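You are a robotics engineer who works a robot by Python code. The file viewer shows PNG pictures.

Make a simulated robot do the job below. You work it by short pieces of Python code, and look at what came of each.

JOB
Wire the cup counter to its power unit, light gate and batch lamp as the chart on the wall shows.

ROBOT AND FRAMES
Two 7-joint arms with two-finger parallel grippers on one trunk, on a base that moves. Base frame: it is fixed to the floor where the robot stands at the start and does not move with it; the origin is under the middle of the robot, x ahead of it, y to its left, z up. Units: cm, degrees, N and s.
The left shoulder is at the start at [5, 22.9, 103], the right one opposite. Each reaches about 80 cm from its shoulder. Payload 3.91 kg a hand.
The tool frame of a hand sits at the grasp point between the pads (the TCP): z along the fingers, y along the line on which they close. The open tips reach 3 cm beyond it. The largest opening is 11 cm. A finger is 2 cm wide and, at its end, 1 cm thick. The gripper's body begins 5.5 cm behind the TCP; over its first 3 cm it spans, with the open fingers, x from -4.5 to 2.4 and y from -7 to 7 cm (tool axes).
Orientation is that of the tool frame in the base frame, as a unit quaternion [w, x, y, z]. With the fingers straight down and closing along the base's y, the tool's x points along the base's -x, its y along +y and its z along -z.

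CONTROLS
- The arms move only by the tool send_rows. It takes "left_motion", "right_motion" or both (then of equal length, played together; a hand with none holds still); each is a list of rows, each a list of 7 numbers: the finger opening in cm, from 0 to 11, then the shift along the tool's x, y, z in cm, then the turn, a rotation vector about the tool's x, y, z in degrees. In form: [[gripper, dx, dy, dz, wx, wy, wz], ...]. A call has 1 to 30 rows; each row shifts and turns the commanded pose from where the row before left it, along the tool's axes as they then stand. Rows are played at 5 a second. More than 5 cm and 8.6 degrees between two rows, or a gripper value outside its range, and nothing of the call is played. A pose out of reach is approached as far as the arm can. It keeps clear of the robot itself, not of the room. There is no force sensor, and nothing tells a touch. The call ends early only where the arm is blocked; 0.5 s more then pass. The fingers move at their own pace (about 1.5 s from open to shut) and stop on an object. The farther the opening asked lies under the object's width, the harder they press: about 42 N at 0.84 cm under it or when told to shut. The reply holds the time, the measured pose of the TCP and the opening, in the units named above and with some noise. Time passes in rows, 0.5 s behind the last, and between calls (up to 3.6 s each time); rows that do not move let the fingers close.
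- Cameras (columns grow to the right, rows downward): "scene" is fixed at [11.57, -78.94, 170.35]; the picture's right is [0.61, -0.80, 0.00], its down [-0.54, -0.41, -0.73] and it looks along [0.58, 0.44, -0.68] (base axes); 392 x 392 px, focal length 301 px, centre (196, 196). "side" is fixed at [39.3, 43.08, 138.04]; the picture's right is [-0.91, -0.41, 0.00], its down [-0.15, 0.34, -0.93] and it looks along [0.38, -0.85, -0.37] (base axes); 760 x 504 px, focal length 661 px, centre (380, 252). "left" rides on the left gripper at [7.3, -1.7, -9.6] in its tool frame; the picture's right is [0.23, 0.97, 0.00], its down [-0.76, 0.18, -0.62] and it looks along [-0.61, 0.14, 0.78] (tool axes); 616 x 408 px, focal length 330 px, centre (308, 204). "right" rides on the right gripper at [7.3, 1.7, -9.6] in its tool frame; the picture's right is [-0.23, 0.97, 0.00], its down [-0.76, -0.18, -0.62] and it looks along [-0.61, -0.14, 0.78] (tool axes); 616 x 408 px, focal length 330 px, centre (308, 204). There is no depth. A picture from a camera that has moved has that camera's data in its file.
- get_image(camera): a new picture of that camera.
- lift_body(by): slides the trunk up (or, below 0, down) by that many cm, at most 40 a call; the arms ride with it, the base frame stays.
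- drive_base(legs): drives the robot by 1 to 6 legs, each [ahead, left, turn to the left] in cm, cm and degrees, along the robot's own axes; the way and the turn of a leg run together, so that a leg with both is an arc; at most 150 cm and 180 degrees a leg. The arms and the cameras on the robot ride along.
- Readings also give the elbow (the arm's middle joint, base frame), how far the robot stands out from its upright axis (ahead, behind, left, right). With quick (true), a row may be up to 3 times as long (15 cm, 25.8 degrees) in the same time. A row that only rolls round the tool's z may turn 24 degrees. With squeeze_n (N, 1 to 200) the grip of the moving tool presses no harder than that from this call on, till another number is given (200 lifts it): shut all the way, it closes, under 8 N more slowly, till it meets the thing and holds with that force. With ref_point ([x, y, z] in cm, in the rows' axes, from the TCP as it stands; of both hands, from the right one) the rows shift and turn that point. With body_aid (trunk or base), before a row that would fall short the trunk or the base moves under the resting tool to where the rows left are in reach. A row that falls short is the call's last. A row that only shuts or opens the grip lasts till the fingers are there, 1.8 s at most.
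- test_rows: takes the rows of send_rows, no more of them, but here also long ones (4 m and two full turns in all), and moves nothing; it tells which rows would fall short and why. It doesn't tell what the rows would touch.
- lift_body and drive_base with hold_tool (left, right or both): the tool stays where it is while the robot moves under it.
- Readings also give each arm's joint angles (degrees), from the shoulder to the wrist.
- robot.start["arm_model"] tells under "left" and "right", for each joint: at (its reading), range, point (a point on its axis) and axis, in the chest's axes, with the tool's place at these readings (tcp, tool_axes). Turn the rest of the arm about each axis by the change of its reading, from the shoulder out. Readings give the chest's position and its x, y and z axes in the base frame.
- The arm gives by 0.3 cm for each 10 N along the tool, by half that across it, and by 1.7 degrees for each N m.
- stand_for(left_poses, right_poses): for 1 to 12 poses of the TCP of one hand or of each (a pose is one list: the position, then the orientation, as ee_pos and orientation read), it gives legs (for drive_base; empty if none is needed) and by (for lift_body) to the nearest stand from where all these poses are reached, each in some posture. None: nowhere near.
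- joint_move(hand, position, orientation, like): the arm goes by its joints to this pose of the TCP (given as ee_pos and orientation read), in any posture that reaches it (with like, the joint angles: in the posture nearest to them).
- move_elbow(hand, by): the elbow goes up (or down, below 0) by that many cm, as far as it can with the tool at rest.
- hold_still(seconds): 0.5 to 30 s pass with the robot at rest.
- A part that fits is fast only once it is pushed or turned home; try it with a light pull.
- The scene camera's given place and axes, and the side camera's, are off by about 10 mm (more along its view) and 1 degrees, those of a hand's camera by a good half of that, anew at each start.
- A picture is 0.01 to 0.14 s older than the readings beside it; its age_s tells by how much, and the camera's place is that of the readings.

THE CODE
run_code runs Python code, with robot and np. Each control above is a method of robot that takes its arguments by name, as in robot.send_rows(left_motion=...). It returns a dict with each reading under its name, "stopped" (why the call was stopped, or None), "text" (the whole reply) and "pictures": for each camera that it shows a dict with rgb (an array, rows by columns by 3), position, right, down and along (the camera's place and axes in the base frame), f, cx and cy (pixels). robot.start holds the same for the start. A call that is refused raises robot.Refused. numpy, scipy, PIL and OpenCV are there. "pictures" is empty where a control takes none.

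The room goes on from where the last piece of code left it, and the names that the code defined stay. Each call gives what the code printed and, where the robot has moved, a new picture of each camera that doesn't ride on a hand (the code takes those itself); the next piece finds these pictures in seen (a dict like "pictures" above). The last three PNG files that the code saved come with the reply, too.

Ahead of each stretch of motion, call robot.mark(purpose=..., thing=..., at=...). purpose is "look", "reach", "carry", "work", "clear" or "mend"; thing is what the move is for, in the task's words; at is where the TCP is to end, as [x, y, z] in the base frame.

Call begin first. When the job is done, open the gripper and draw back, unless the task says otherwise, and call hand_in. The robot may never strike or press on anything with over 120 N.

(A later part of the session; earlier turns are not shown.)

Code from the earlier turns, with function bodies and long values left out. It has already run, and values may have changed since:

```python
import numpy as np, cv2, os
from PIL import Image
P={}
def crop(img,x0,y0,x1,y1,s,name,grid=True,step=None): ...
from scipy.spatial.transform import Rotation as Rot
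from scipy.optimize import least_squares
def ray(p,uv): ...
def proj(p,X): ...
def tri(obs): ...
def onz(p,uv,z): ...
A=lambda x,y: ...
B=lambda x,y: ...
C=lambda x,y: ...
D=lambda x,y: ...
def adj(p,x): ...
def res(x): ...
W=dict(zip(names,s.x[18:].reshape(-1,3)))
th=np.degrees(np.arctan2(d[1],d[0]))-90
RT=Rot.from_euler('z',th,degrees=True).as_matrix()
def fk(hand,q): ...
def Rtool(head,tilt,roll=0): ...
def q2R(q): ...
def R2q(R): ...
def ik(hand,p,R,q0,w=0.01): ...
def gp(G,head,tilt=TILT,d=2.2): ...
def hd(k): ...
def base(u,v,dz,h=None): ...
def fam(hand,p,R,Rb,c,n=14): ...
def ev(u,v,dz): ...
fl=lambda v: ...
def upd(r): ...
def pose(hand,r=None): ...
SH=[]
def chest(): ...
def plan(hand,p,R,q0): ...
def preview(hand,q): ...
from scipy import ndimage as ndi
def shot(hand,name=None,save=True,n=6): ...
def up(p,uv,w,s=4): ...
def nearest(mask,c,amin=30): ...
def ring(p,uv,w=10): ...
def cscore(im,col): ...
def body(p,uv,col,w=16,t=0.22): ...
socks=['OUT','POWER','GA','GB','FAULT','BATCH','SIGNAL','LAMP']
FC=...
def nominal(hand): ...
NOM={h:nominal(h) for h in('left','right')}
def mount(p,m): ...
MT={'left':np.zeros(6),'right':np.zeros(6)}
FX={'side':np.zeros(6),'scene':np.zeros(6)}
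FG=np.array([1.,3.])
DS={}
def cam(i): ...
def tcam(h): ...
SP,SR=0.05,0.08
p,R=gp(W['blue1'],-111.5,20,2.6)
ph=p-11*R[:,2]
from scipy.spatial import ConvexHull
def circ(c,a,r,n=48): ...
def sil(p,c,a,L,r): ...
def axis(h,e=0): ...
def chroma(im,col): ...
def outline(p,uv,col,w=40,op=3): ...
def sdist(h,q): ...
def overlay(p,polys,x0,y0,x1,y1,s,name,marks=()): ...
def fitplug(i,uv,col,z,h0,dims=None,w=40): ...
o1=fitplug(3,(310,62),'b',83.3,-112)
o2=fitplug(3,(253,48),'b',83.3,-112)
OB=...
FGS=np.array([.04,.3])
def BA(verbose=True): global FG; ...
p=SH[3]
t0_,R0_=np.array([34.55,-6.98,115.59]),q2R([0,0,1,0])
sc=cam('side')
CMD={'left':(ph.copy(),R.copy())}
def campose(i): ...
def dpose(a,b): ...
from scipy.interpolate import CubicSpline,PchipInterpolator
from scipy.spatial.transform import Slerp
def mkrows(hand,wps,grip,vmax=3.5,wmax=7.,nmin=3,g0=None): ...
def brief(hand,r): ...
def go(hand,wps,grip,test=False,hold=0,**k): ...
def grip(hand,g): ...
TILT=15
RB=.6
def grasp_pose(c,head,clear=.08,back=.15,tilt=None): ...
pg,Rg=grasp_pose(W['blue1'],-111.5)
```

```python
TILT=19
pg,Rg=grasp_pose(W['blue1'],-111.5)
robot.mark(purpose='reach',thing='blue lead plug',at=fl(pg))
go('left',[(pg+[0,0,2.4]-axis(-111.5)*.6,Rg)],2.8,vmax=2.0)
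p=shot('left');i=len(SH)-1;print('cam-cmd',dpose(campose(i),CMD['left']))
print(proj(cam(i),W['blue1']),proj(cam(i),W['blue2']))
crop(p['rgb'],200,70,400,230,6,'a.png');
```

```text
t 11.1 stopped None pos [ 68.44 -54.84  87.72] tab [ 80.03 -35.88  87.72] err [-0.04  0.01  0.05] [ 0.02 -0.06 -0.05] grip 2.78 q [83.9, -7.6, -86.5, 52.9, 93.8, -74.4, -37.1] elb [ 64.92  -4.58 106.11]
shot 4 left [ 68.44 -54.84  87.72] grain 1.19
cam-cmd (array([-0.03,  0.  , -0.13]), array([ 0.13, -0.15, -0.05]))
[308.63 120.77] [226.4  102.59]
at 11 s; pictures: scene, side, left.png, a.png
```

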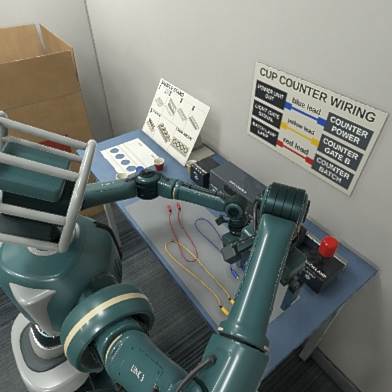

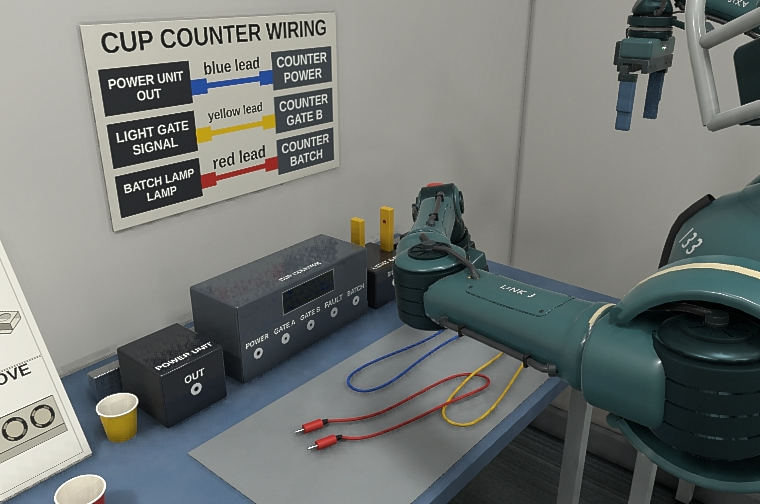

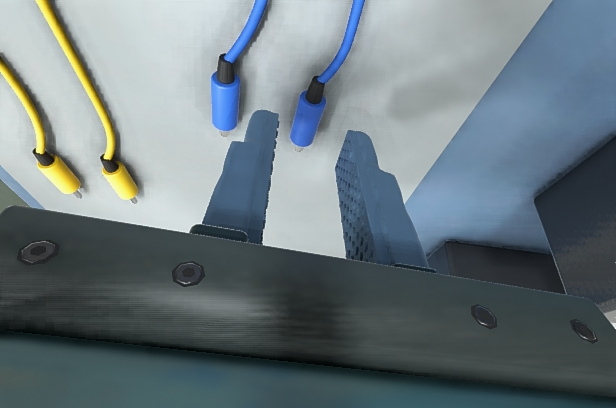

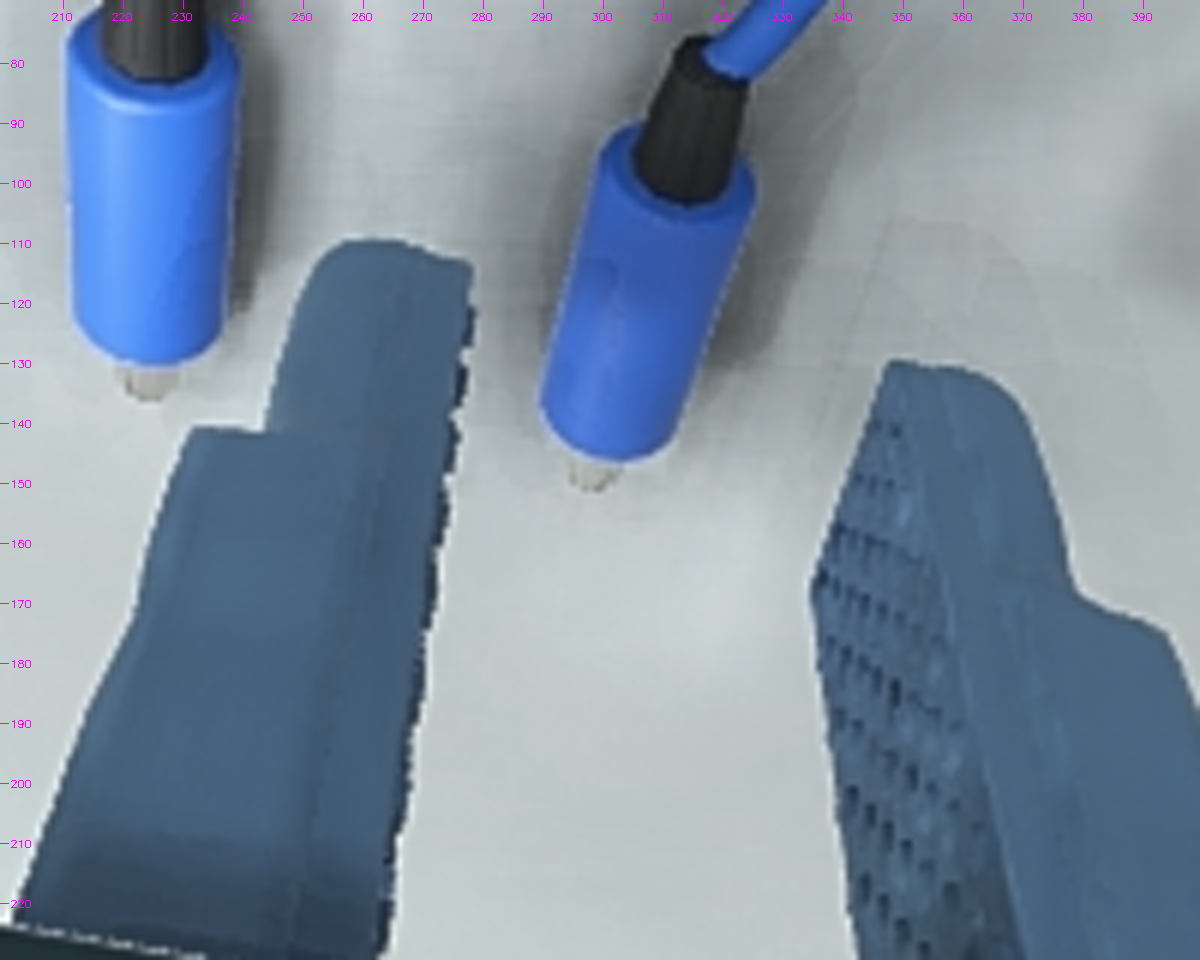

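```python
zp=W['blue1'][2]
oo={k:fitplug(4,uv,k[0],zp,h,w=45) for k,uv,h in(('blue1',(307,120),-111.5),('blue2',(225,104),-111.5),('yel1',(120,182),-104),('yel2',(60,176),-104))}
overlay(SH[4],[o[3] for o in oo.values()],20,60,340,215,4,'a.png',[o[2] for o in oo.values()])
OB+=[(4,k,o[2],.3) for k,o in oo.items()]
FC+=[('left',1,-1.4,(278.7,113.5)),('left',1,1.4,(347.7,129.6)),('left',-1,1.4,(334.7,168.8))]
FG=np.r_[FG,0.03];FGS=np.array([.04,.3,.08]);SP,SR=0.04,0.07
def fcorner(sx,y):return [sx*FG[0],y+np.sign(y)*FG[2],FG[1]]
def BA(verbose=True):
    global FG
    ks=sorted({o[1] for o in OB});ids=sorted({o[0] for o in OB if isinstance(o[0],int)})
    by={}
    for o in OB:by.setdefault(o[0],[]).append(o)
    pk={c:(np.array([ks.index(o[1]) for o in l]),np.array([o[2] for o in l],float),np.array([o[3] for o in l])[:,None]) for c,l in by.items()}
    x0=np.r_[FX['side'],FX['scene'],MT['left'],MT['right'],FG,np.concatenate([DS.get(i,np.zeros(6)) for i in ids]),np.concatenate([W[k] for k in ks])]
    n0=27+6*len(ids)
    def put(x):
        global FG
        FX['side'],FX['scene'],MT['left'],MT['right']=x[:24].reshape(4,6).copy();FG=x[24:27].copy()
        for j,i in enumerate(ids):DS[i]=x[27+6*j:33+6*j].copy()
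        return x[n0:].reshape(-1,3)
    def f(x):
        X=put(x);r=[((proj(cam(c),X[j])-uv)/sg).ravel() for c,(j,uv,sg) in pk.items()]
        tc={h:tcam(h) for h in MT}
        r+=[(proj(tc[h],fcorner(sx,y))-uv)/.6 for h,sx,y,uv in FC]
        r+=[x[:12]/np.tile([.7]*3+[.6]*3,2),x[12:24]/np.tile([.4]*3+[.5]*3,2),(FG-[1,3,0])/FGS,x[27:n0]/np.tile([SP]*3+[SR]*3,len(ids))]
        for grp,s in((socks,.02),([k for k in ks if k[:3] in('red','blu','yel') and not k.endswith('h')],.03),(['cnt_tl','cnt_tr','cnt_btr','cnt_btl'],.1),(['mat_bl','mat_br'],.1)):
            z=X[[ks.index(k) for k in grp],2];r.append((z-z.mean())/s)
        Cc=X[[ks.index(k) for k in['POWER','GA','GB','FAULT','BATCH']]];r.append((np.diff(Cc,2,axis=0)/.02).ravel())
        return np.concatenate(r)
    s=least_squares(f,x0,loss='soft_l1',f_scale=1.5,max_nfev=25);X=put(s.x)
    cov=np.linalg.pinv(s.jac.T@s.jac);sd=np.sqrt(np.diag(cov))[n0:].reshape(-1,3)
    for k,v in zip(ks,X):W[k]=v.copy()
    print('rms',np.sqrt(np.mean(s.fun**2)).round(2),'MT',MT,'FG',FG)
    for k,d in zip(ks,sd):
        if (verbose is True and(k in socks or k[:3] in('red','blu','yel','mat'))) or(isinstance(verbose,list) and k in verbose):print(k,W[k],W[k]@RT,d)
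    print('DS',{i:DS[i] for i in ids[-4:]})
    for o in OB:
        e=proj(cam(o[0]),W[o[1]])-o[2]
        if np.abs(e).max()>3*o[3]:print('out',o[0],o[1],e)
    print('fingers',np.abs([proj(tcam(h),fcorner(sx,y))-uv for h,sx,y,uv in FC]).max().round(2))
BA(['blue1','blue2','yel1','OUT','POWER','mat_br','cnt_tl'])
for i,uv in((3,(310,62)),(4,(307,120))):fitplug(i,uv,'b',W['blue1'][2],-111.5,w=45)
```

```text
4 b c [ 67.78 -56.35  82.83] head -111.51 dims [2.48 0.6 ] med 0.14
4 b c [ 64.19 -54.99  82.83] head -111.15 dims [2.47 0.58] med 0.14
4 y c [ 55.17 -60.45  82.83] head -101.89 dims [2.53 0.57] med 0.25
4 y c [ 51.44 -59.6   82.83] head -101.42 dims [2.52 0.57] med 0.23
rms 0.45 MT {'left': array([-0.16,  0.59,  0.39, -0.13,  0.63, -0.31]), 'right': array([ 0.26,  0.08,  0.5 ,  0.68, -0.02, -0.47])} FG [0.97 2.94 0.06]
OUT [ 93.71 -16.19  85.94] [94.77  7.88 85.94] [0.15 0.15 0.2 ]
POWER [ 91.22 -27.51  85.94] [95.2  -3.7  85.94] [0.11 0.11 0.2 ]
blue1 [ 67.8  -56.41  82.65] [ 79.8  -37.56  82.65] [0.05 0.07 0.19]
blue2 [ 64.17 -55.03  82.65] [ 75.94 -37.13  82.65] [0.05 0.07 0.19]
cnt_tl [ 92.05 -24.72  94.76] [95.31 -0.79 94.76] [0.16 0.17 0.22]
mat_br [ 70.01 -76.09  81.84] [ 86.88 -56.06  81.84] [0.09 0.11 0.21]
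yel1 [ 55.04 -60.56  82.65] [ 68.49 -44.78  82.65] [0.06 0.07 0.19]
DS {1: array([-0.02, -0.02, -0.02, -0.06,  0.11, -0.01]), 2: array([ 0.02,  0.01, -0.  ,  0.07, -0.05,  0.01]), 3: array([-0.01, -0.01,  0.02, -0.03,  0.02,  0.01]), 4: array([ 0.03,  0.  ,  0.01, -0.01, -0.  ,  0.  ])}
fingers 0.58
3 b c [ 67.8  -56.41  82.65] head -111.46 dims [2.43 0.6 ] med 0.1
4 b c [ 67.8  -56.41  82.65] head -111.55 dims [2.5 0.6] med 0.14
at 11 s; pictures: a.png
```

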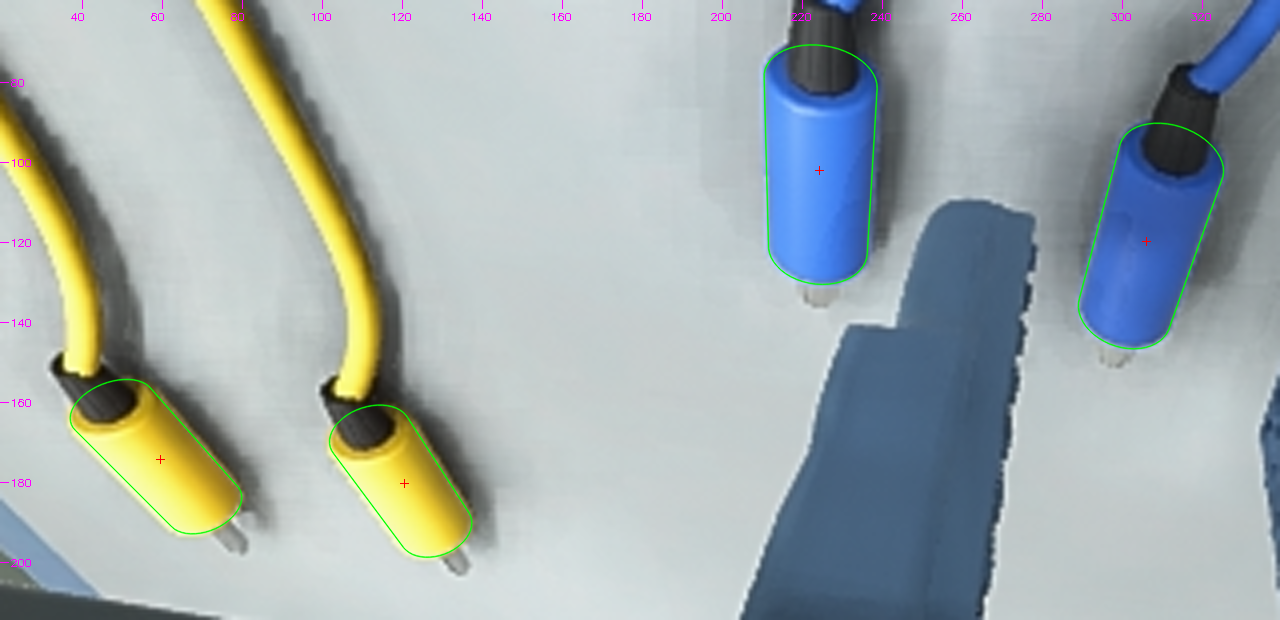

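```python
LB=2.5
def off(i):
    h=SH[i]['hand'];return campose(i)[0]-CMD[h][0]
pg,Rg=grasp_pose(W['blue1'],-111.5,clear=.05);of=off(4);print(pg,of)
go('left',[(pg-of,Rg)],2.8,vmax=1.0)
p=shot('left',save=False);i=len(SH)-1;print('cam-cmd',dpose(campose(i),CMD['left']))
a=crop(p['rgb'],240,80,380,210,5,'a.png')
grip('left',0)
p=shot('left');i=len(SH)-1;print('cam-cmd',dpose(campose(i),CMD['left']))
b=crop(p['rgb'],240,80,380,210,5,'a.png');Image.fromarray(np.hstack([a,b])).save('a.png')
print(proj(cam(i),W['blue1']))
```

```text
[ 68.21 -55.37  85.24] [-0.03  0.   -0.13]
t 12.5 stopped None pos [ 68.33 -55.35  85.43] tab [ 80.05 -36.4   85.43] err [0.09 0.02 0.06] [-0.01 -0.22 -0.02] grip 2.78 q [81.6, -8.9, -87.3, 51.1, 92.4, -72.6, -38.0] elb [ 64.57  -5.19 104.8 ]
shot 5 left [ 68.33 -55.35  85.43] grain 1.49
cam-cmd (array([-0.02, -0.09, -0.01]), array([ 0.01, -0.25, -0.14]))
t 13.3 stopped None pos [ 68.33 -55.36  85.42] tab [ 80.05 -36.41  85.42] err [0.09 0.01 0.05] [-0.01 -0.22 -0.02] grip 1.09 q [81.5, -8.9, -87.3, 51.1, 92.3, -72.6, -38.0] elb [ 64.57  -5.19 104.8 ]
shot 6 left [ 68.33 -55.36  85.42] grain 4.62
cam-cmd (array([-0.02, -0.1 , -0.02]), array([ 0.01, -0.25, -0.14]))
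[306.56 144.99]
at 13 s; pictures: scene, side, left.png, a.png
```

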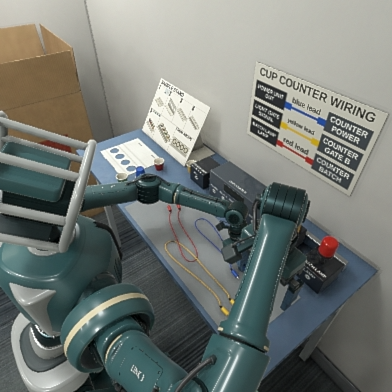

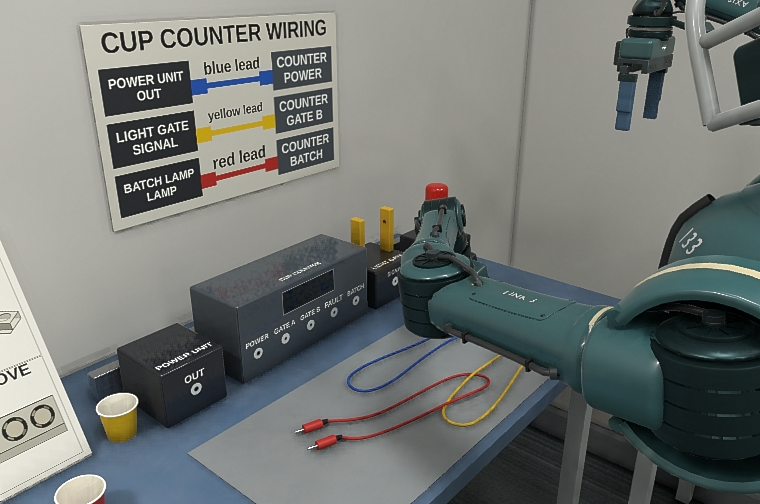

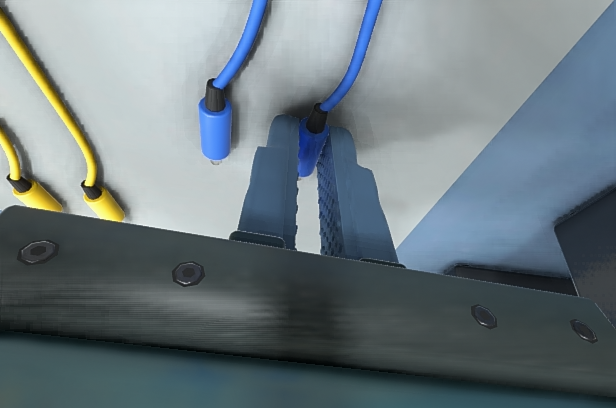

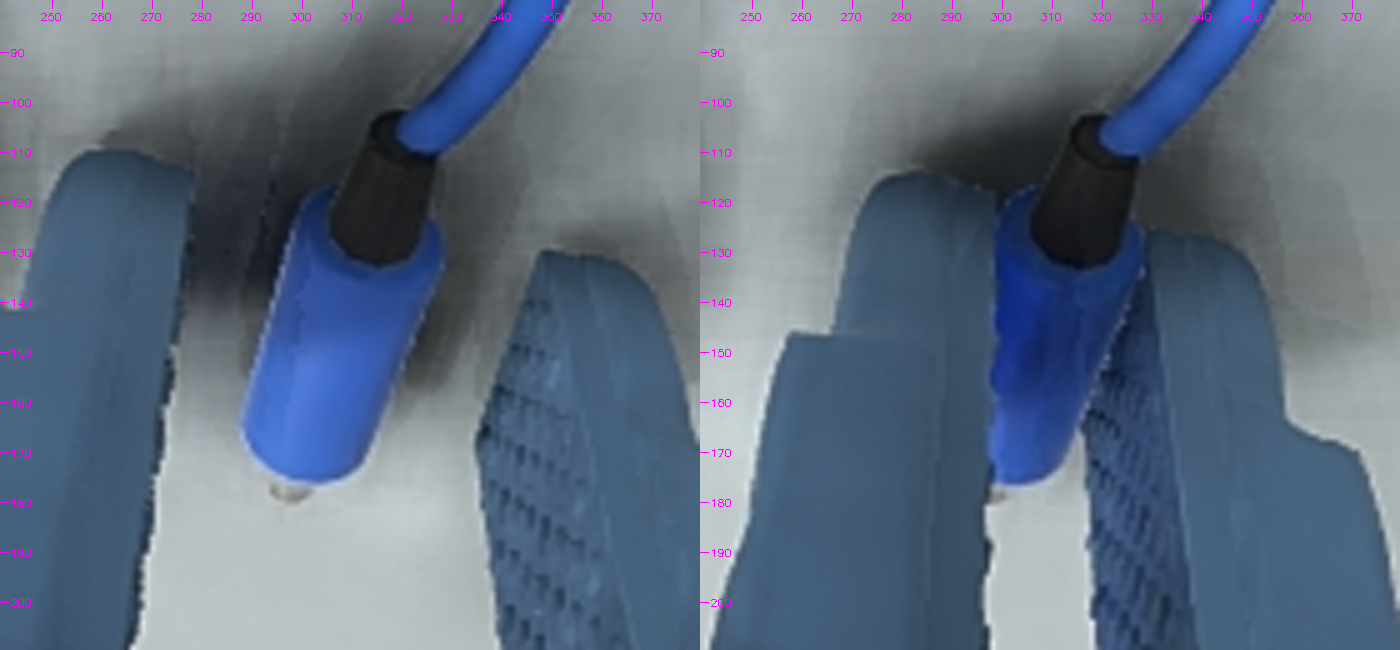

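```python
zp=W['blue1'][2]
oo={k:fitplug(5,proj(cam(5),W[k]),k[0],zp,h,w=45) for k,h in(('blue1',-111.5),('blue2',-111.5))}
OB+=[(5,k,o[2],.3) for k,o in oo.items()]
SP,SR=0.06,0.09
BA(['blue1','blue2','OUT'])
def toolpose(i):
    c=cam(i);n=tcam(SH[i]['hand']);M=np.stack([c['right'],c['down'],c['along']],1)
    Rt=M@np.stack([n['right'],n['down'],n['along']],1).T;return c['position']-Rt@n['position'],Rt
for i in(3,4,5):print(i,'true-cam',dpose(toolpose(i),campose(i)),'true-read',dpose(toolpose(i),(SH[i]['tcp'],SH[i]['R'])))
tp,tR=toolpose(5);print('true-cmd',dpose((tp,tR),CMD['left']))
c_t=(W['blue1']-tp)@tR;a_t=axis(-111.5)@tR;print('plug in tool',c_t,a_t)
# pin length from the steep views
for i,k,uv in((1,'yel2',(381.8,29.9)),(1,'yel1',(385.7,61.3)),(1,'blue2',(448.4,98.7)),(0,'yel1',(152,13)),(3,'blue1',(302.3,87.5)),(3,'blue2',(250,75.3))):
    X=onz(cam(i),uv,W[k][2]);print(k,np.linalg.norm(X-W[k]))
for nm,uv in(('red1',(295,433)),('red2',(307,449))):
    X=onz(cam('side'),uv,W[nm][2]);print(nm,np.linalg.norm(X-W[nm]))
# unit faces
for a,b in(('lamp_bl','lamp_br'),('OUT','pu_br'),('SIGNAL','gate_br'),('POWER','BATCH')):
    d=W[a]-W[b];print(a,np.degrees(np.arctan2(d[1],d[0]))-90)
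sc=cam('side')
def facehead(c,u1,u2,z):
    d=onz(c,u1,z)-onz(c,u2,z);return np.degrees(np.arctan2(d[1],d[0]))-90
print('pu top edge',facehead(sc,A(186,619),A(368,530),89.5),'bottom',facehead(sc,A(205,771),A(381,678),82),'side',facehead(sc,A(52,536),A(186,619),89.5),'back',facehead(sc,A(52,536),A(231,460),89.5))
print('counter',facehead(sc,A(413,412),A(798,234),94.76))
crop(P['side']['rgb'],110,315,240,435,9,'a.png');
```

```text
5 b c [ 67.75 -56.69  82.65] head -111.95 dims [2.43 0.6 ] med 0.16
5 b c [ 64.13 -55.24  82.65] head -111.18 dims [2.54 0.59] med 0.15
rms 0.45 MT {'left': array([-0.15,  0.61,  0.35, -0.2 ,  0.58, -0.32]), 'right': array([ 0.26,  0.09,  0.46,  0.62, -0.02, -0.43])} FG [0.97 2.9  0.06]
OUT [ 93.7  -16.23  86.05] [94.77  7.84 86.05] [0.16 0.15 0.21]
blue1 [ 67.8  -56.43  82.77] [ 79.81 -37.58  82.77] [0.05 0.08 0.2 ]
blue2 [ 64.18 -55.04  82.74] [ 75.96 -37.15  82.74] [0.05 0.07 0.2 ]
DS {2: array([ 0.04,  0.02, -0.01,  0.07, -0.05, -0.01]), 3: array([-0.01, -0.04,  0.04, -0.06,  0.02,  0.02]), 4: array([ 0.03, -0.03,  0.05, -0.05, -0.01, -0.01]), 5: array([ 0.  ,  0.09, -0.04,  0.05,  0.02,  0.01])}
fingers 0.58
3 true-cam (array([-0.01, -0.05,  0.05]), array([-0.06,  0.02,  0.02])) true-read (array([0.04, 0.09, 0.02]), array([-0.06,  0.04, -0.25]))
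4 true-cam (array([ 0.03, -0.04,  0.06]), array([-0.05, -0.01, -0.01])) true-read (array([ 0.04, -0.05, -0.12]), array([ 0.06, -0.1 , -0.01]))
5 true-cam (array([ 0.  ,  0.1 , -0.05]), array([0.05, 0.02, 0.01])) true-read (array([-0.1 , -0.01, -0.12]), array([ 0.06, -0.02, -0.1 ]))
true-cmd (array([-0.02,  0.01, -0.06]), array([ 0.06, -0.23, -0.13]))
plug in tool [-0.26 -0.01  2.78] [-0.95  0.    0.32]
yel2 2.6121499221642104
yel1 2.634001825241815
blue2 2.221028183668437
yel1 2.5325612222234395
blue1 2.18789461916033
blue2 2.21657536664355
red1 2.6745829032731367
red2 2.6943016957230843
lamp_bl -17.96886158979723
OUT -12.770850640474833
SIGNAL -13.197223030860869
POWER -14.631065874880392
pu top edge -15.701828788933355 bottom -17.641485777281645 side -106.10492298631715 back -16.333640369585282
counter -14.394916499736894
at 13 s; pictures: a.png
```

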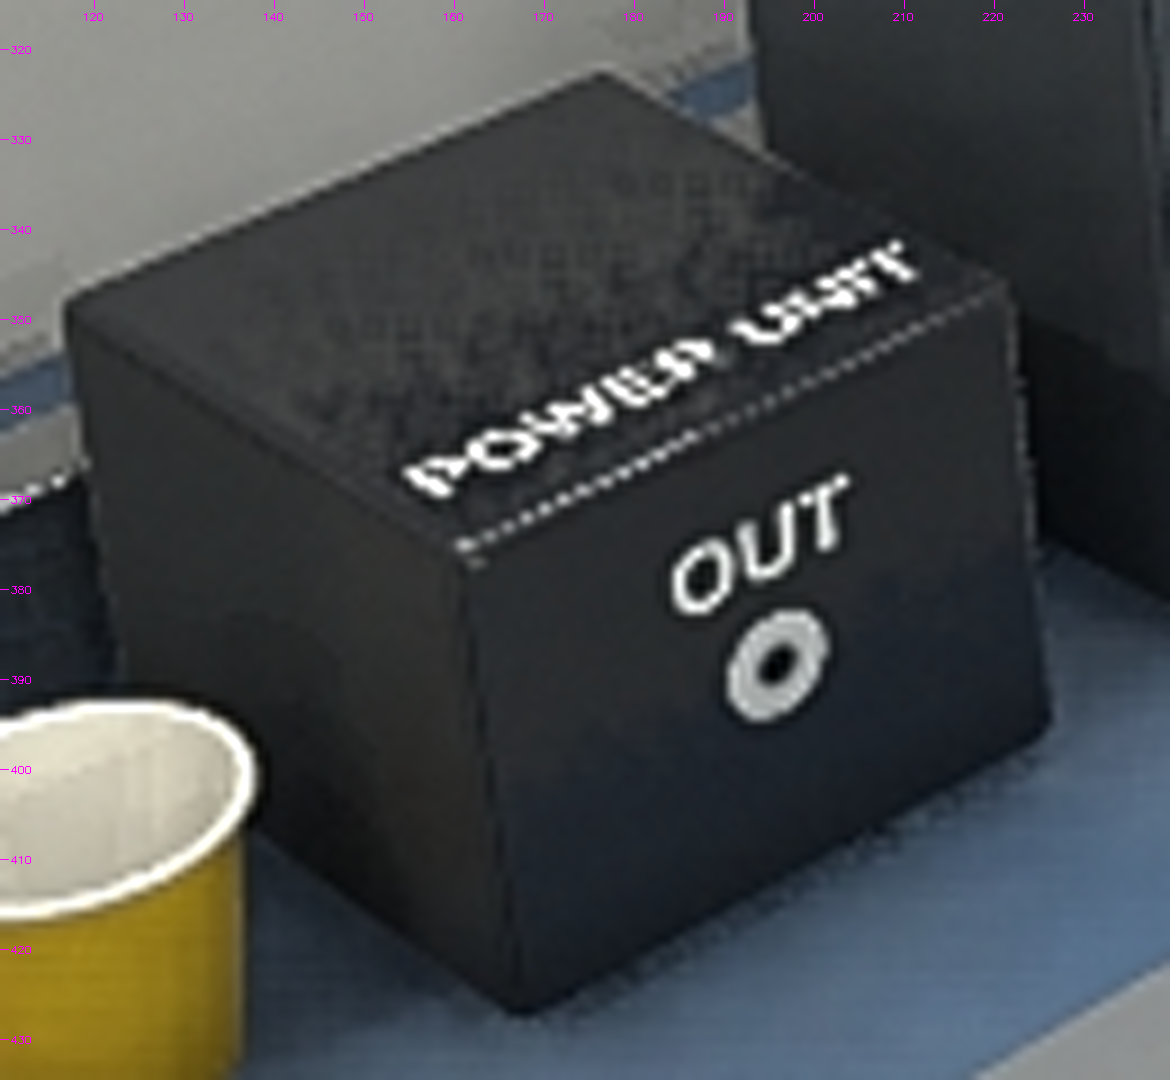

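```python
def fuse(p,cmd,free=True):
    n=NOM[p['hand']];M=np.stack([p['right'],p['down'],p['along']],1);U,_,V=np.linalg.svd(M);M=U@V;N=np.stack([n['right'],n['down'],n['along']],1)
    Rc=M@N.T;pc=p['position']-Rc@n['position']
    wp,wr=([.27,.27,.46],[.42,.42,.16]) if(cmd is not None and free) else([.5,.5,0],[.5,.5,0])
    cmd=cmd or(pc,Rc)
    t=wp[0]*pc+wp[1]*p['tcp']+wp[2]*(cmd[0]+[0,0,-.05]);R=Rot.from_matrix([Rc,p['R'],cmd[1]]).mean(wr).as_matrix()
    p['raw']=(pc,Rc);p['cmd']=cmd;p['position']=t+R@n['position'];p['right'],p['down'],p['along']=(R@N).T
old={3:(np.array(campose(3)[0])-[.02,.01,-.09],Rtool(-111.5,20)),4:(campose(4)[0]-[-.03,0,-.13],Rg),5:CMD['left'],6:CMD['left']}
for i in range(7):fuse(SH[i],old.get(i))
_shot=shot
def shot(hand,name=None,save=True,n=6,free=True):
    p=_shot(hand,name,save,n);fuse(p,CMD.get(hand),free);i=len(SH)-1
    if hand in CMD:print('  fused-cmd',*dpose(campose(i),CMD[hand]))
    return i
SP,SR=0.04,0.07
BA(['blue1','blue2','OUT','POWER'])
def held(i,k,head):
    tp,tR=toolpose(i);c=(W[k]-tp)@tR;c[1]=0;a=axis(head)@tR;a[1]=0;a/=np.linalg.norm(a);print('held',c,a,'tilt',np.degrees(np.arctan2(a[2],-a[0])));return c,a
HC,HA=held(5,'blue1',-111.5)
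T=lambda u,v,z:RT@np.array([u,v,z],float)
def plugpose(c,head):
    R=Rtool(head,np.degrees(np.arctan2(HA[2],-HA[0])));return np.array(c)-R@HC,R
def view(hand,ps,X):return proj(tcam(hand),(np.array(X)-ps[0])@ps[1])
p0,R0=CMD['left']
wps=[(p0+[0,0,2.5],R0),plugpose(T(83,-29,90),th-68),plugpose(T(86.5,-15,89.5),th-28),plugpose(T(88.3,1.3,87),-16)]
for k in('OUT','POWER','GA'):print(k,view('left',wps[-1],W[k]))
go('left',wps,0,test=True)
```

```text
rms 0.43 MT {'left': array([-0.16,  0.59,  0.36, -0.23,  0.63, -0.28]), 'right': array([ 0.27,  0.07,  0.46,  0.55, -0.08, -0.47])} FG [0.97 2.9  0.06]
OUT [ 93.68 -16.2   86.07] [94.74  7.86 86.07] [0.14 0.14 0.19]
POWER [ 91.19 -27.52  86.07] [95.18 -3.71 86.07] [0.11 0.11 0.19]
blue1 [ 67.81 -56.43  82.79] [ 79.82 -37.58  82.79] [0.04 0.07 0.18]
blue2 [ 64.19 -55.05  82.77] [ 75.97 -37.15  82.77] [0.04 0.07 0.18]
DS {2: array([ 0.01,  0.01,  0.  ,  0.04, -0.04,  0.  ]), 3: array([-0.01, -0.01,  0.02, -0.03,  0.01,  0.  ]), 4: array([ 0.03, -0.02,  0.01, -0.03, -0.02,  0.  ]), 5: array([-0.02,  0.03, -0.01,  0.03,  0.02, -0.  ])}
fingers 0.6
held [-0.27  0.    2.79] [-0.95  0.    0.32] tilt 18.911092972959064
OUT [389.08 224.95]
POWER [202.92 197.13]
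GA [103.35 180.31]
18 every row is in reach
at 13 s; pictures: scene, side
```

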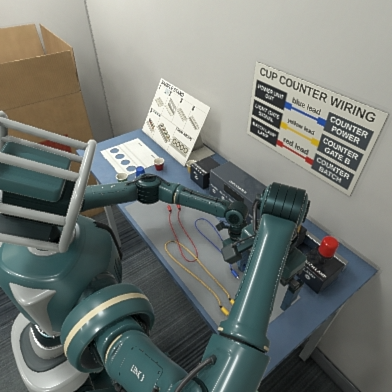

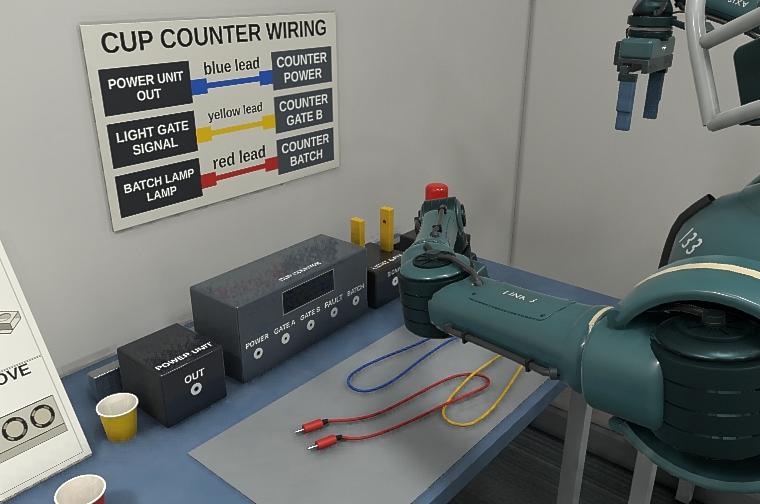

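```python
wps[-1]=plugpose(T(89,0.2,87.8),-16)
for k in('OUT','POWER','GA'):print(k,view('left',wps[-1],W[k]))
robot.mark(purpose='carry',thing='blue lead plug to POWER UNIT OUT',at=fl(plugpose(W['OUT']-axis(-16)*1.25,-16)[0]))
go('left',wps,0,vmax=3.0,wmax=6.5)
i=shot('left')
for k in('OUT','POWER','GA','GB'):print(k,proj(cam(i),W[k]))
crop(SH[i]['rgb'],60,80,500,270,3,'a.png');
```

```text
OUT [409.26 211.55]
POWER [224.26 182.92]
GA [125.51 165.54]
t 17.6 stopped None pos [ 85.05 -21.68  90.36] tab [87.77  0.39 90.36] err [-0.03  0.18  0.  ] [ 0.11 -0.05 -0.06] grip 1.09 q [91.6, 41.2, -93.2, 86.5, 77.4, -74.8, 46.8] elb [ 59.2   20.68 109.1 ]
shot 7 left [ 85.05 -21.68  90.36] grain 6.83
  fused-cmd [ 0.03  0.09 -0.03] [ 0.13 -0.05 -0.06]
OUT [407.85 211.36]
POWER [222.42 183.17]
GA [123.37 166.02]
GB [ 16.15 147.44]
at 18 s; pictures: scene, side, left.png, a.png
```

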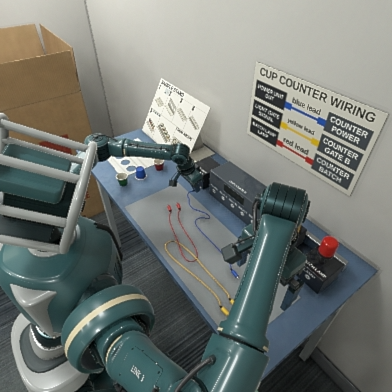

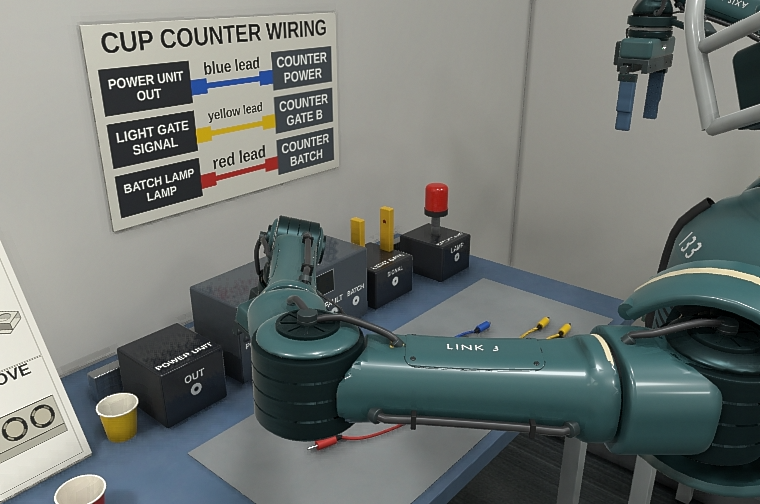

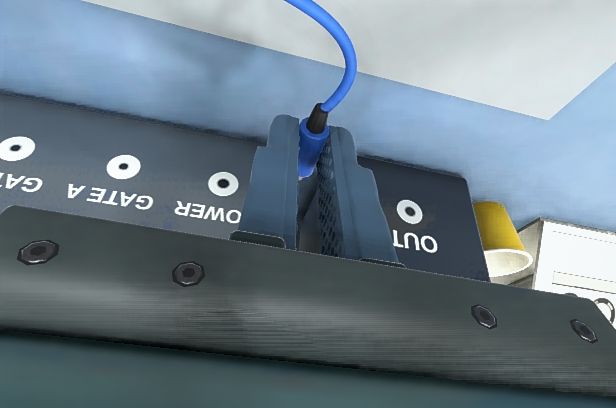

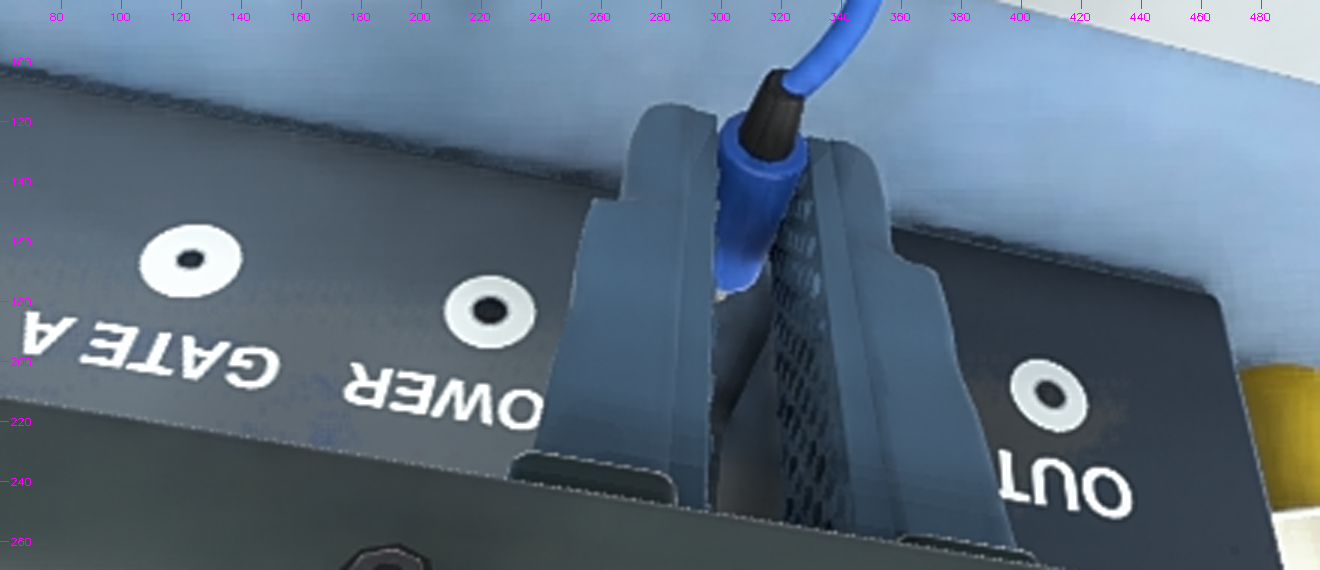

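```python
def hole(p,uv,w=9):
    im,o,s=up(p,uv,w,8);g=im.mean(2);lo=np.percentile(g,3);hi=np.percentile(g,75)
    d,ce,m=nearest(g<(lo+hi)/2,(np.array(uv)-o)*s,100);return o+ce/s,np.sqrt(m.sum()/np.pi)/s
for k,uv in{'OUT':(410,212),'POWER':(223,184),'GA':(123,166),'GB':(16,148)}.items():
    u,rr=hole(SH[7],uv);c=cam(7);print(k,u,ring(SH[7],uv,26),rr*((W[k]-c['position'])@c['along'])/330)
    OB.append((7,k,u,.2))
crop(SH[7]['rgb'],480,80,616,150,8,'a.png')
OB.append((7,'mat_bl',np.array([549.3,121.3]),.7))
BA(['blue1','OUT','POWER','GB','BATCH','SIGNAL','mat_bl'])
HC,HA=held(5,'blue1',-111.5)
def edge(p,a,b,w=5,n=40,sign=None):
    a,b=np.array(a,float),np.array(b,float);d=(b-a)/np.linalg.norm(b-a);nr=np.array([-d[1],d[0]]);g=ndi.gaussian_filter(p['rgb'].astype(float).mean(2),.7);ts=np.arange(-w,w,.1);Q=[]
    for s in np.linspace(0,1,n):
        c=a+(b-a)*s;q=c+np.outer(ts,nr)-.5;v=ndi.map_coordinates(g,[q[:,1],q[:,0]],order=3);dv=np.gradient(v);dv=np.abs(dv) if sign is None else dv*sign;Q.append(c+nr*ts[dv.argmax()])
    Q=np.array(Q);vx,vy,x,y=cv2.fitLine(Q.astype(np.float32),cv2.DIST_HUBER,0.3,.001,.001).ravel();dd=np.array([vx,vy]);c=np.array([x,y])
    return c+dd*((a-c)@dd),c+dd*((b-c)@dd)
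def edgehead(i,a,b,z=82.1,**k):
    a,b=edge(SH[i],a,b,**k);A_,B_=onz(cam(i),a,z),onz(cam(i),b,z);d=B_-A_;print('edge',A_@RT,B_@RT,'head %.2f'%((np.degrees(np.arctan2(d[1],d[0]))-90+90)%180-90))
edgehead(7,(362,155),(460,176));edgehead(7,(10,92),(255,139));edgehead(7,(100,4),(280,51))
```

```text
OUT [410.15 211.5 ] [409.69 211.87] 0.29578503496563346
POWER [223.39 183.55] [223.27 184.07] 0.3080103253899992
GA [123.58 166.48] [123.6  167.08] 0.21597493956927327
GB [ 15.5  148.05] [ 16.53 148.63] 0.2204223163443668
rms 0.45 MT {'left': array([-0.18,  0.58,  0.35, -0.28,  0.7 , -0.29]), 'right': array([ 0.26,  0.06,  0.46,  0.51, -0.03, -0.49])} FG [0.97 2.91 0.06]
BATCH [ 85.53 -49.17  86.13] [ 95.14 -26.1   86.13] [0.06 0.07 0.15]
GB [ 88.34 -38.31  86.13] [ 95.13 -14.88  86.13] [0.05 0.06 0.15]
OUT [ 93.58 -16.09  86.13] [94.62  7.94 86.13] [0.09 0.06 0.15]
POWER [ 91.14 -27.43  86.12] [95.11 -3.65 86.12] [0.07 0.05 0.15]
SIGNAL [ 82.36 -59.31  86.13] [ 94.62 -36.7   86.13] [0.05 0.07 0.15]
blue1 [ 67.81 -56.4   82.83] [ 79.81 -37.55  82.83] [0.03 0.05 0.14]
mat_bl [89.6  -8.74 82.18] [88.92 14.06 82.18] [0.09 0.08 0.16]
DS {3: array([-0.01,  0.  ,  0.03, -0.03,  0.01, -0.01]), 4: array([ 0.03, -0.02,  0.02, -0.03, -0.01, -0.01]), 5: array([-0.02,  0.03, -0.  ,  0.02,  0.02, -0.  ]), 7: array([ 0.01, -0.01, -0.02,  0.01,  0.  , -0.  ])}
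fingers 0.6
held [-0.25  0.    2.76] [-0.95  0.    0.32] tilt 18.91623959070943
edge [94.59  4.88 82.1 ] [94.69 12.23 82.1 ] head -15.31
edge [ 95.22 -17.24  82.1 ] [95.03 -2.38 82.1 ] head -13.82
edge [ 88.31 -10.03  82.1 ] [88.55 -1.6  82.1 ] head -16.16
at 18 s; pictures: a.png
```

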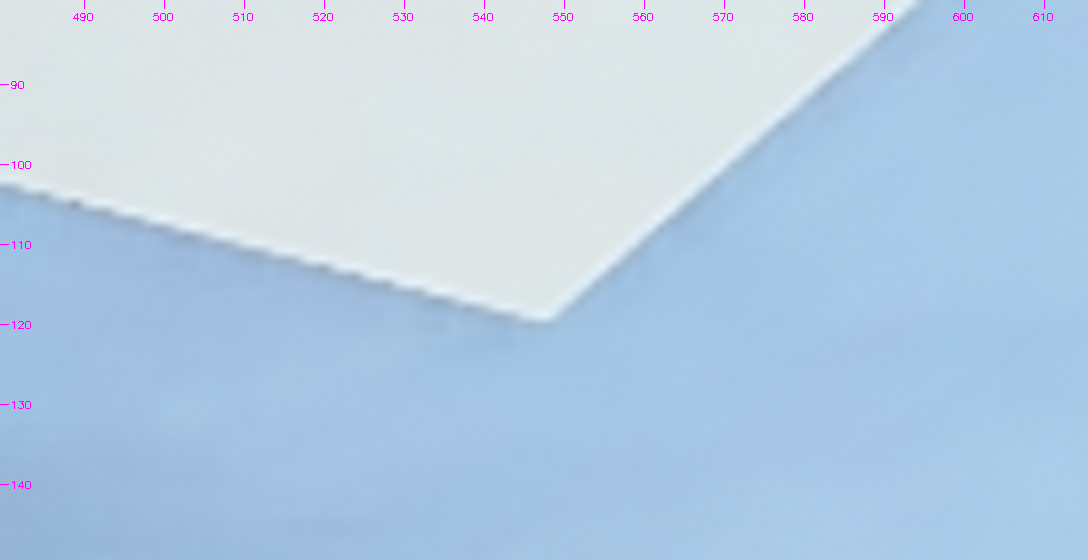

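```python
OB[-1]=(7,'mat_bl',np.array([548.3,120.6]),.7)
BA(['blue1','OUT','POWER']);HC,HA=held(5,'blue1',-111.5)
HEAD={'OUT':-16.0,'POWER':-14.6,'GA':-14.6,'GB':-14.6,'FAULT':-14.6,'BATCH':-14.6,'SIGNAL':-14.,'LAMP':-17.5}
def ringfit(i,k,Rr=None,show=True,mask=None,w=2.5):
    c=cam(i);a=axis(HEAD[k]);g=ndi.gaussian_filter(SH[i]['rgb'].astype(float).min(2),.6);r0=Rr or .85
    sh=np.zeros(2);c0=proj(c,W[k])
    for it,ww in enumerate((w*1.6,w,w*.7)):
        E=proj(c,circ(W[k],a,r0,120))+sh;tg=np.roll(E,-1,0)-np.roll(E,1,0);nr=np.stack([tg[:,1],-tg[:,0]],1);nr/=np.linalg.norm(nr,axis=1)[:,None];nr*=np.sign(((E-c0-sh)*nr).sum(1))[:,None]
        ts=np.arange(-ww,ww,.1);idx=[];off_=[]
        for j in range(120):
            q=E[j]+np.outer(ts,nr[j])-.5;v=ndi.map_coordinates(g,[q[:,1],q[:,0]],order=3,mode='nearest');dv=-np.gradient(v)*10;m=dv.argmax();e=E[j]+nr[j]*ts[m]
            if dv[m]>22 and 0<m<len(ts)-1 and(mask is None or mask(e)):idx.append(j);off_.append(e)
        if len(idx)<8:print('ring not seen');return None
        Q=np.array(off_)
        def f(x):return((proj(c,circ(W[k],a,Rr or x[2],120))[idx]+x[:2]-Q)*nr[idx]).sum(1)
        s=least_squares(f,sh if Rr else np.r_[sh,r0],loss='cauchy',f_scale=.3);sh=s.x[:2];r0=Rr or s.x[2]
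    print(i,k,'n',len(idx),'shift',sh,'R %.3f'%r0,'med',np.median(np.abs(s.fun)).round(2));return c0+sh,proj(c,circ(W[k],a,r0,60))+sh,Q
for k in('OUT','POWER','GA'):ringfit(7,k)
ringfit(3,'SIGNAL')
PT={'b':2.22,'y':2.62,'r':2.65}
def at_sock(k,dist):  # dist: plug centre's distance from the socket face
    return plugpose(W[k]-axis(HEAD[k])*dist,HEAD[k])
go('left',[at_sock('OUT',PT['b']+.6)],0,vmax=1.6)
i=shot('left');print(proj(cam(i),W['OUT']),proj(cam(i),W['POWER']))
crop(SH[i]['rgb'],260,100,360,230,8,'a.png');
```

```text
rms 0.44 MT {'left': array([-0.18,  0.58,  0.35, -0.28,  0.7 , -0.29]), 'right': array([ 0.26,  0.06,  0.46,  0.51, -0.03, -0.49])} FG [0.97 2.91 0.06]
OUT [ 93.58 -16.1   86.13] [94.62  7.94 86.13] [0.09 0.06 0.15]
POWER [ 91.14 -27.43  86.12] [95.11 -3.65 86.12] [0.07 0.05 0.15]
blue1 [ 67.81 -56.4   82.82] [ 79.81 -37.55  82.82] [0.03 0.05 0.14]
DS {3: array([-0.01,  0.  ,  0.03, -0.03,  0.01, -0.01]), 4: array([ 0.03, -0.02,  0.02, -0.03, -0.01, -0.01]), 5: array([-0.02,  0.03, -0.  ,  0.02,  0.02, -0.  ]), 7: array([ 0.01, -0.01, -0.02,  0.01,  0.  , -0.01])}
fingers 0.6
held [-0.25  0.    2.76] [-0.95  0.    0.32] tilt 18.91580182972849
7 OUT n 120 shift [-0.41  0.07] R 0.863 med 0.06
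7 POWER n 120 shift [0.15 0.18] R 0.865 med 0.05
7 GA n 120 shift [0.3  0.28] R 0.866 med 0.06
3 SIGNAL n 120 shift [-0.53  0.08] R 0.881 med 0.16
t 19.4 stopped None pos [ 89.68 -15.1   88.74] tab [90.6   7.92 88.74] err [-0.1  -0.09  0.08] [ 0.23 -0.08 -0.17] grip 1.09 q [88.5, 45.3, -92.2, 76.7, 79.4, -70.5, 32.9] elb [ 58.24  22.65 108.54]
shot 8 left [ 89.68 -15.1   88.74] grain 3.08
  fused-cmd [-0.01 -0.03 -0.01] [ 0.19 -0.06 -0.21]
[295.15 186.41] [ 47.88 149.41]
at 19 s; pictures: scene, side, left.png, a.png
```

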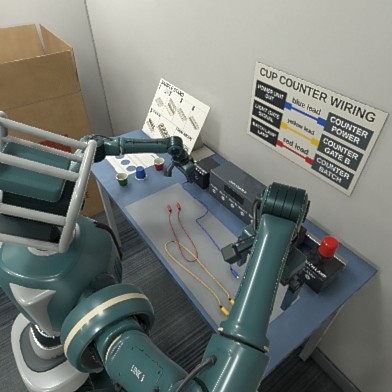

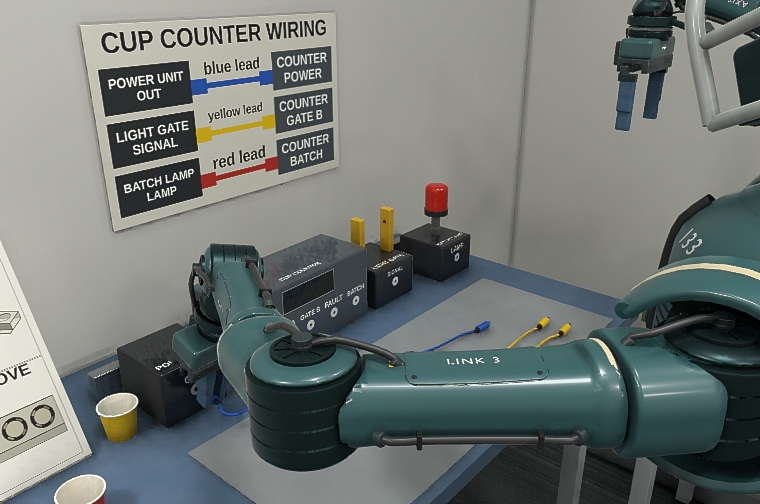

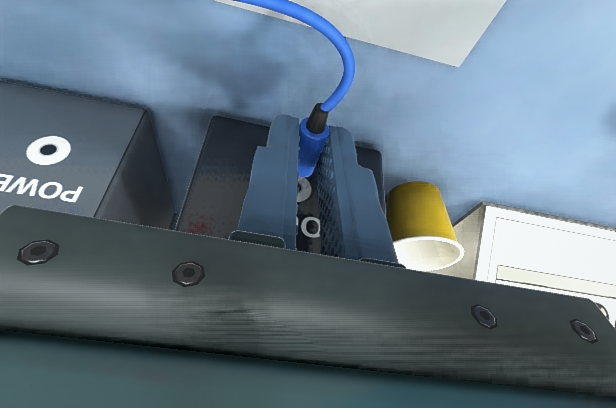

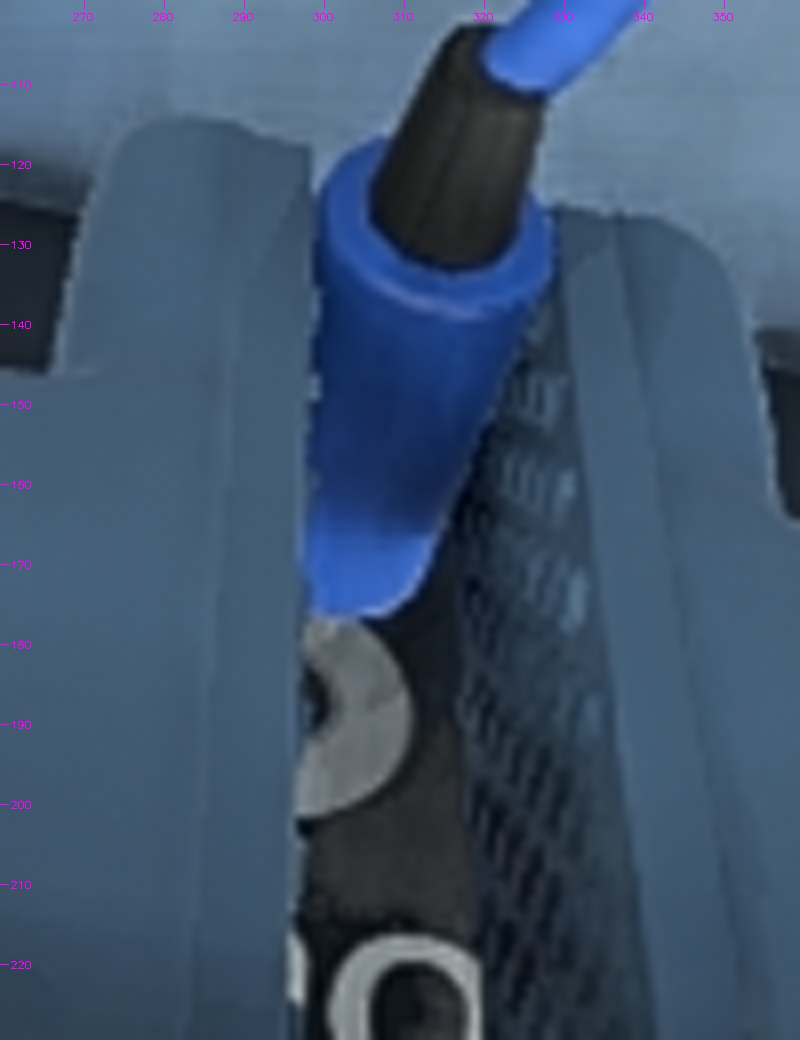

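```python
def ringfit(i,k,Rr=.865,mask=None,w=2.5,thr=12,sh0=(0,0)):
    c=cam(i);a=axis(HEAD[k]);g=ndi.gaussian_filter(SH[i]['rgb'].astype(float).min(2),.6)
    sh=np.array(sh0,float);c0=proj(c,W[k]);E0=proj(c,circ(W[k],a,Rr,160))
    for it,ww in enumerate((w*1.6,w,w*.7)):
        E=E0+sh;tg=np.roll(E,-1,0)-np.roll(E,1,0);nr=np.stack([tg[:,1],-tg[:,0]],1);nr/=np.linalg.norm(nr,axis=1)[:,None];nr*=np.sign(((E-c0-sh)*nr).sum(1))[:,None]
        ts=np.arange(-ww,ww,.1);idx=[];off_=[]
        for j in range(160):
            q=E[j]+np.outer(ts,nr[j])-.5;v=ndi.map_coordinates(g,[q[:,1],q[:,0]],order=3,mode='nearest');dv=-np.gradient(v)*10;m=dv.argmax();e=E[j]+nr[j]*ts[m]
            if dv[m]>thr and 0<m<len(ts)-1 and(mask is None or mask(e)):idx.append(j);off_.append(e)
        if len(idx)<8:print('ring not seen');return None
        Q=np.array(off_)
        s=least_squares(lambda x:((E0[idx]+x-Q)*nr[idx]).sum(1),sh,loss='cauchy',f_scale=.3);sh=s.x
    print(i,k,'n',len(idx),'shift',sh,'med',np.median(np.abs(s.fun)).round(2));return c0+sh,E0+sh,Q
gapL=lambda e:299<e[0]<316 and e[1]>179
o=ringfit(8,'OUT',mask=gapL);o2=ringfit(8,'POWER')
OB+=[(8,'OUT',o[0],.25),(8,'POWER',o2[0],.2)]
OB=[x for x in OB if not(x[0]==7 and x[1] in('OUT','POWER','GA'))]+[(7,k,ringfit(7,k)[0],.2) for k in('OUT','POWER','GA')]
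BA(['blue1','OUT','POWER']);HC,HA=held(5,'blue1',-111.5)
def miss(i,k):
    tp,tR=toolpose(i);c=tp+tR@HC;a=tR@HA;n=axis(HEAD[k]);s=((W[k]-c)@n)/(a@n);e=W[k]-(c+a*s)
    print('centre to face %.2f'%s,'socket is left %.3f up %.3f'%(e@axis(HEAD[k]+90),e[2]),'plug head %.2f elev %.2f'%(np.degrees(np.arctan2(a[1],a[0])),np.degrees(np.arcsin(a[2]))));return s,e
s_,e_=miss(8,'OUT')
tc=tcam('left');H=sil(tc,HC,HA,LB,RB)
overlay(SH[8],[o[1],H.points[H.vertices],proj(tc,circ(HC+HA*s_,HA,.27))],270,100,340,215,9,'a.png',[o[0]]);
```

```text
8 OUT n 53 shift [-0.67  0.86] med 0.05
8 POWER n 160 shift [1.14 0.75] med 0.06
7 OUT n 160 shift [-0.42  0.06] med 0.05
7 POWER n 160 shift [0.14 0.18] med 0.05
7 GA n 160 shift [0.29 0.28] med 0.05
rms 0.44 MT {'left': array([-0.18,  0.58,  0.34, -0.28,  0.69, -0.28]), 'right': array([ 0.26,  0.07,  0.45,  0.52, -0.03, -0.48])} FG [0.97 2.9  0.06]
OUT [ 93.62 -16.13  86.14] [94.67  7.92 86.14] [0.08 0.04 0.14]
POWER [ 91.18 -27.44  86.13] [95.15 -3.64 86.13] [0.06 0.05 0.14]
blue1 [ 67.82 -56.4   82.83] [ 79.81 -37.54  82.83] [0.03 0.05 0.14]
DS {4: array([ 0.03, -0.02,  0.02, -0.03, -0.02, -0.  ]), 5: array([-0.02,  0.03, -0.01,  0.02,  0.02, -0.  ]), 7: array([ 0.04, -0.02, -0.03,  0.03, -0.01, -0.01]), 8: array([-0.02,  0.01,  0.  , -0.03,  0.01,  0.01])}
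fingers 0.59
held [-0.25  0.    2.75] [-0.95  0.    0.32] tilt 18.91562355006803
centre to face 2.90 socket is left 0.027 up 0.005 plug head -16.20 elev 0.00
at 19 s; pictures: a.png
```

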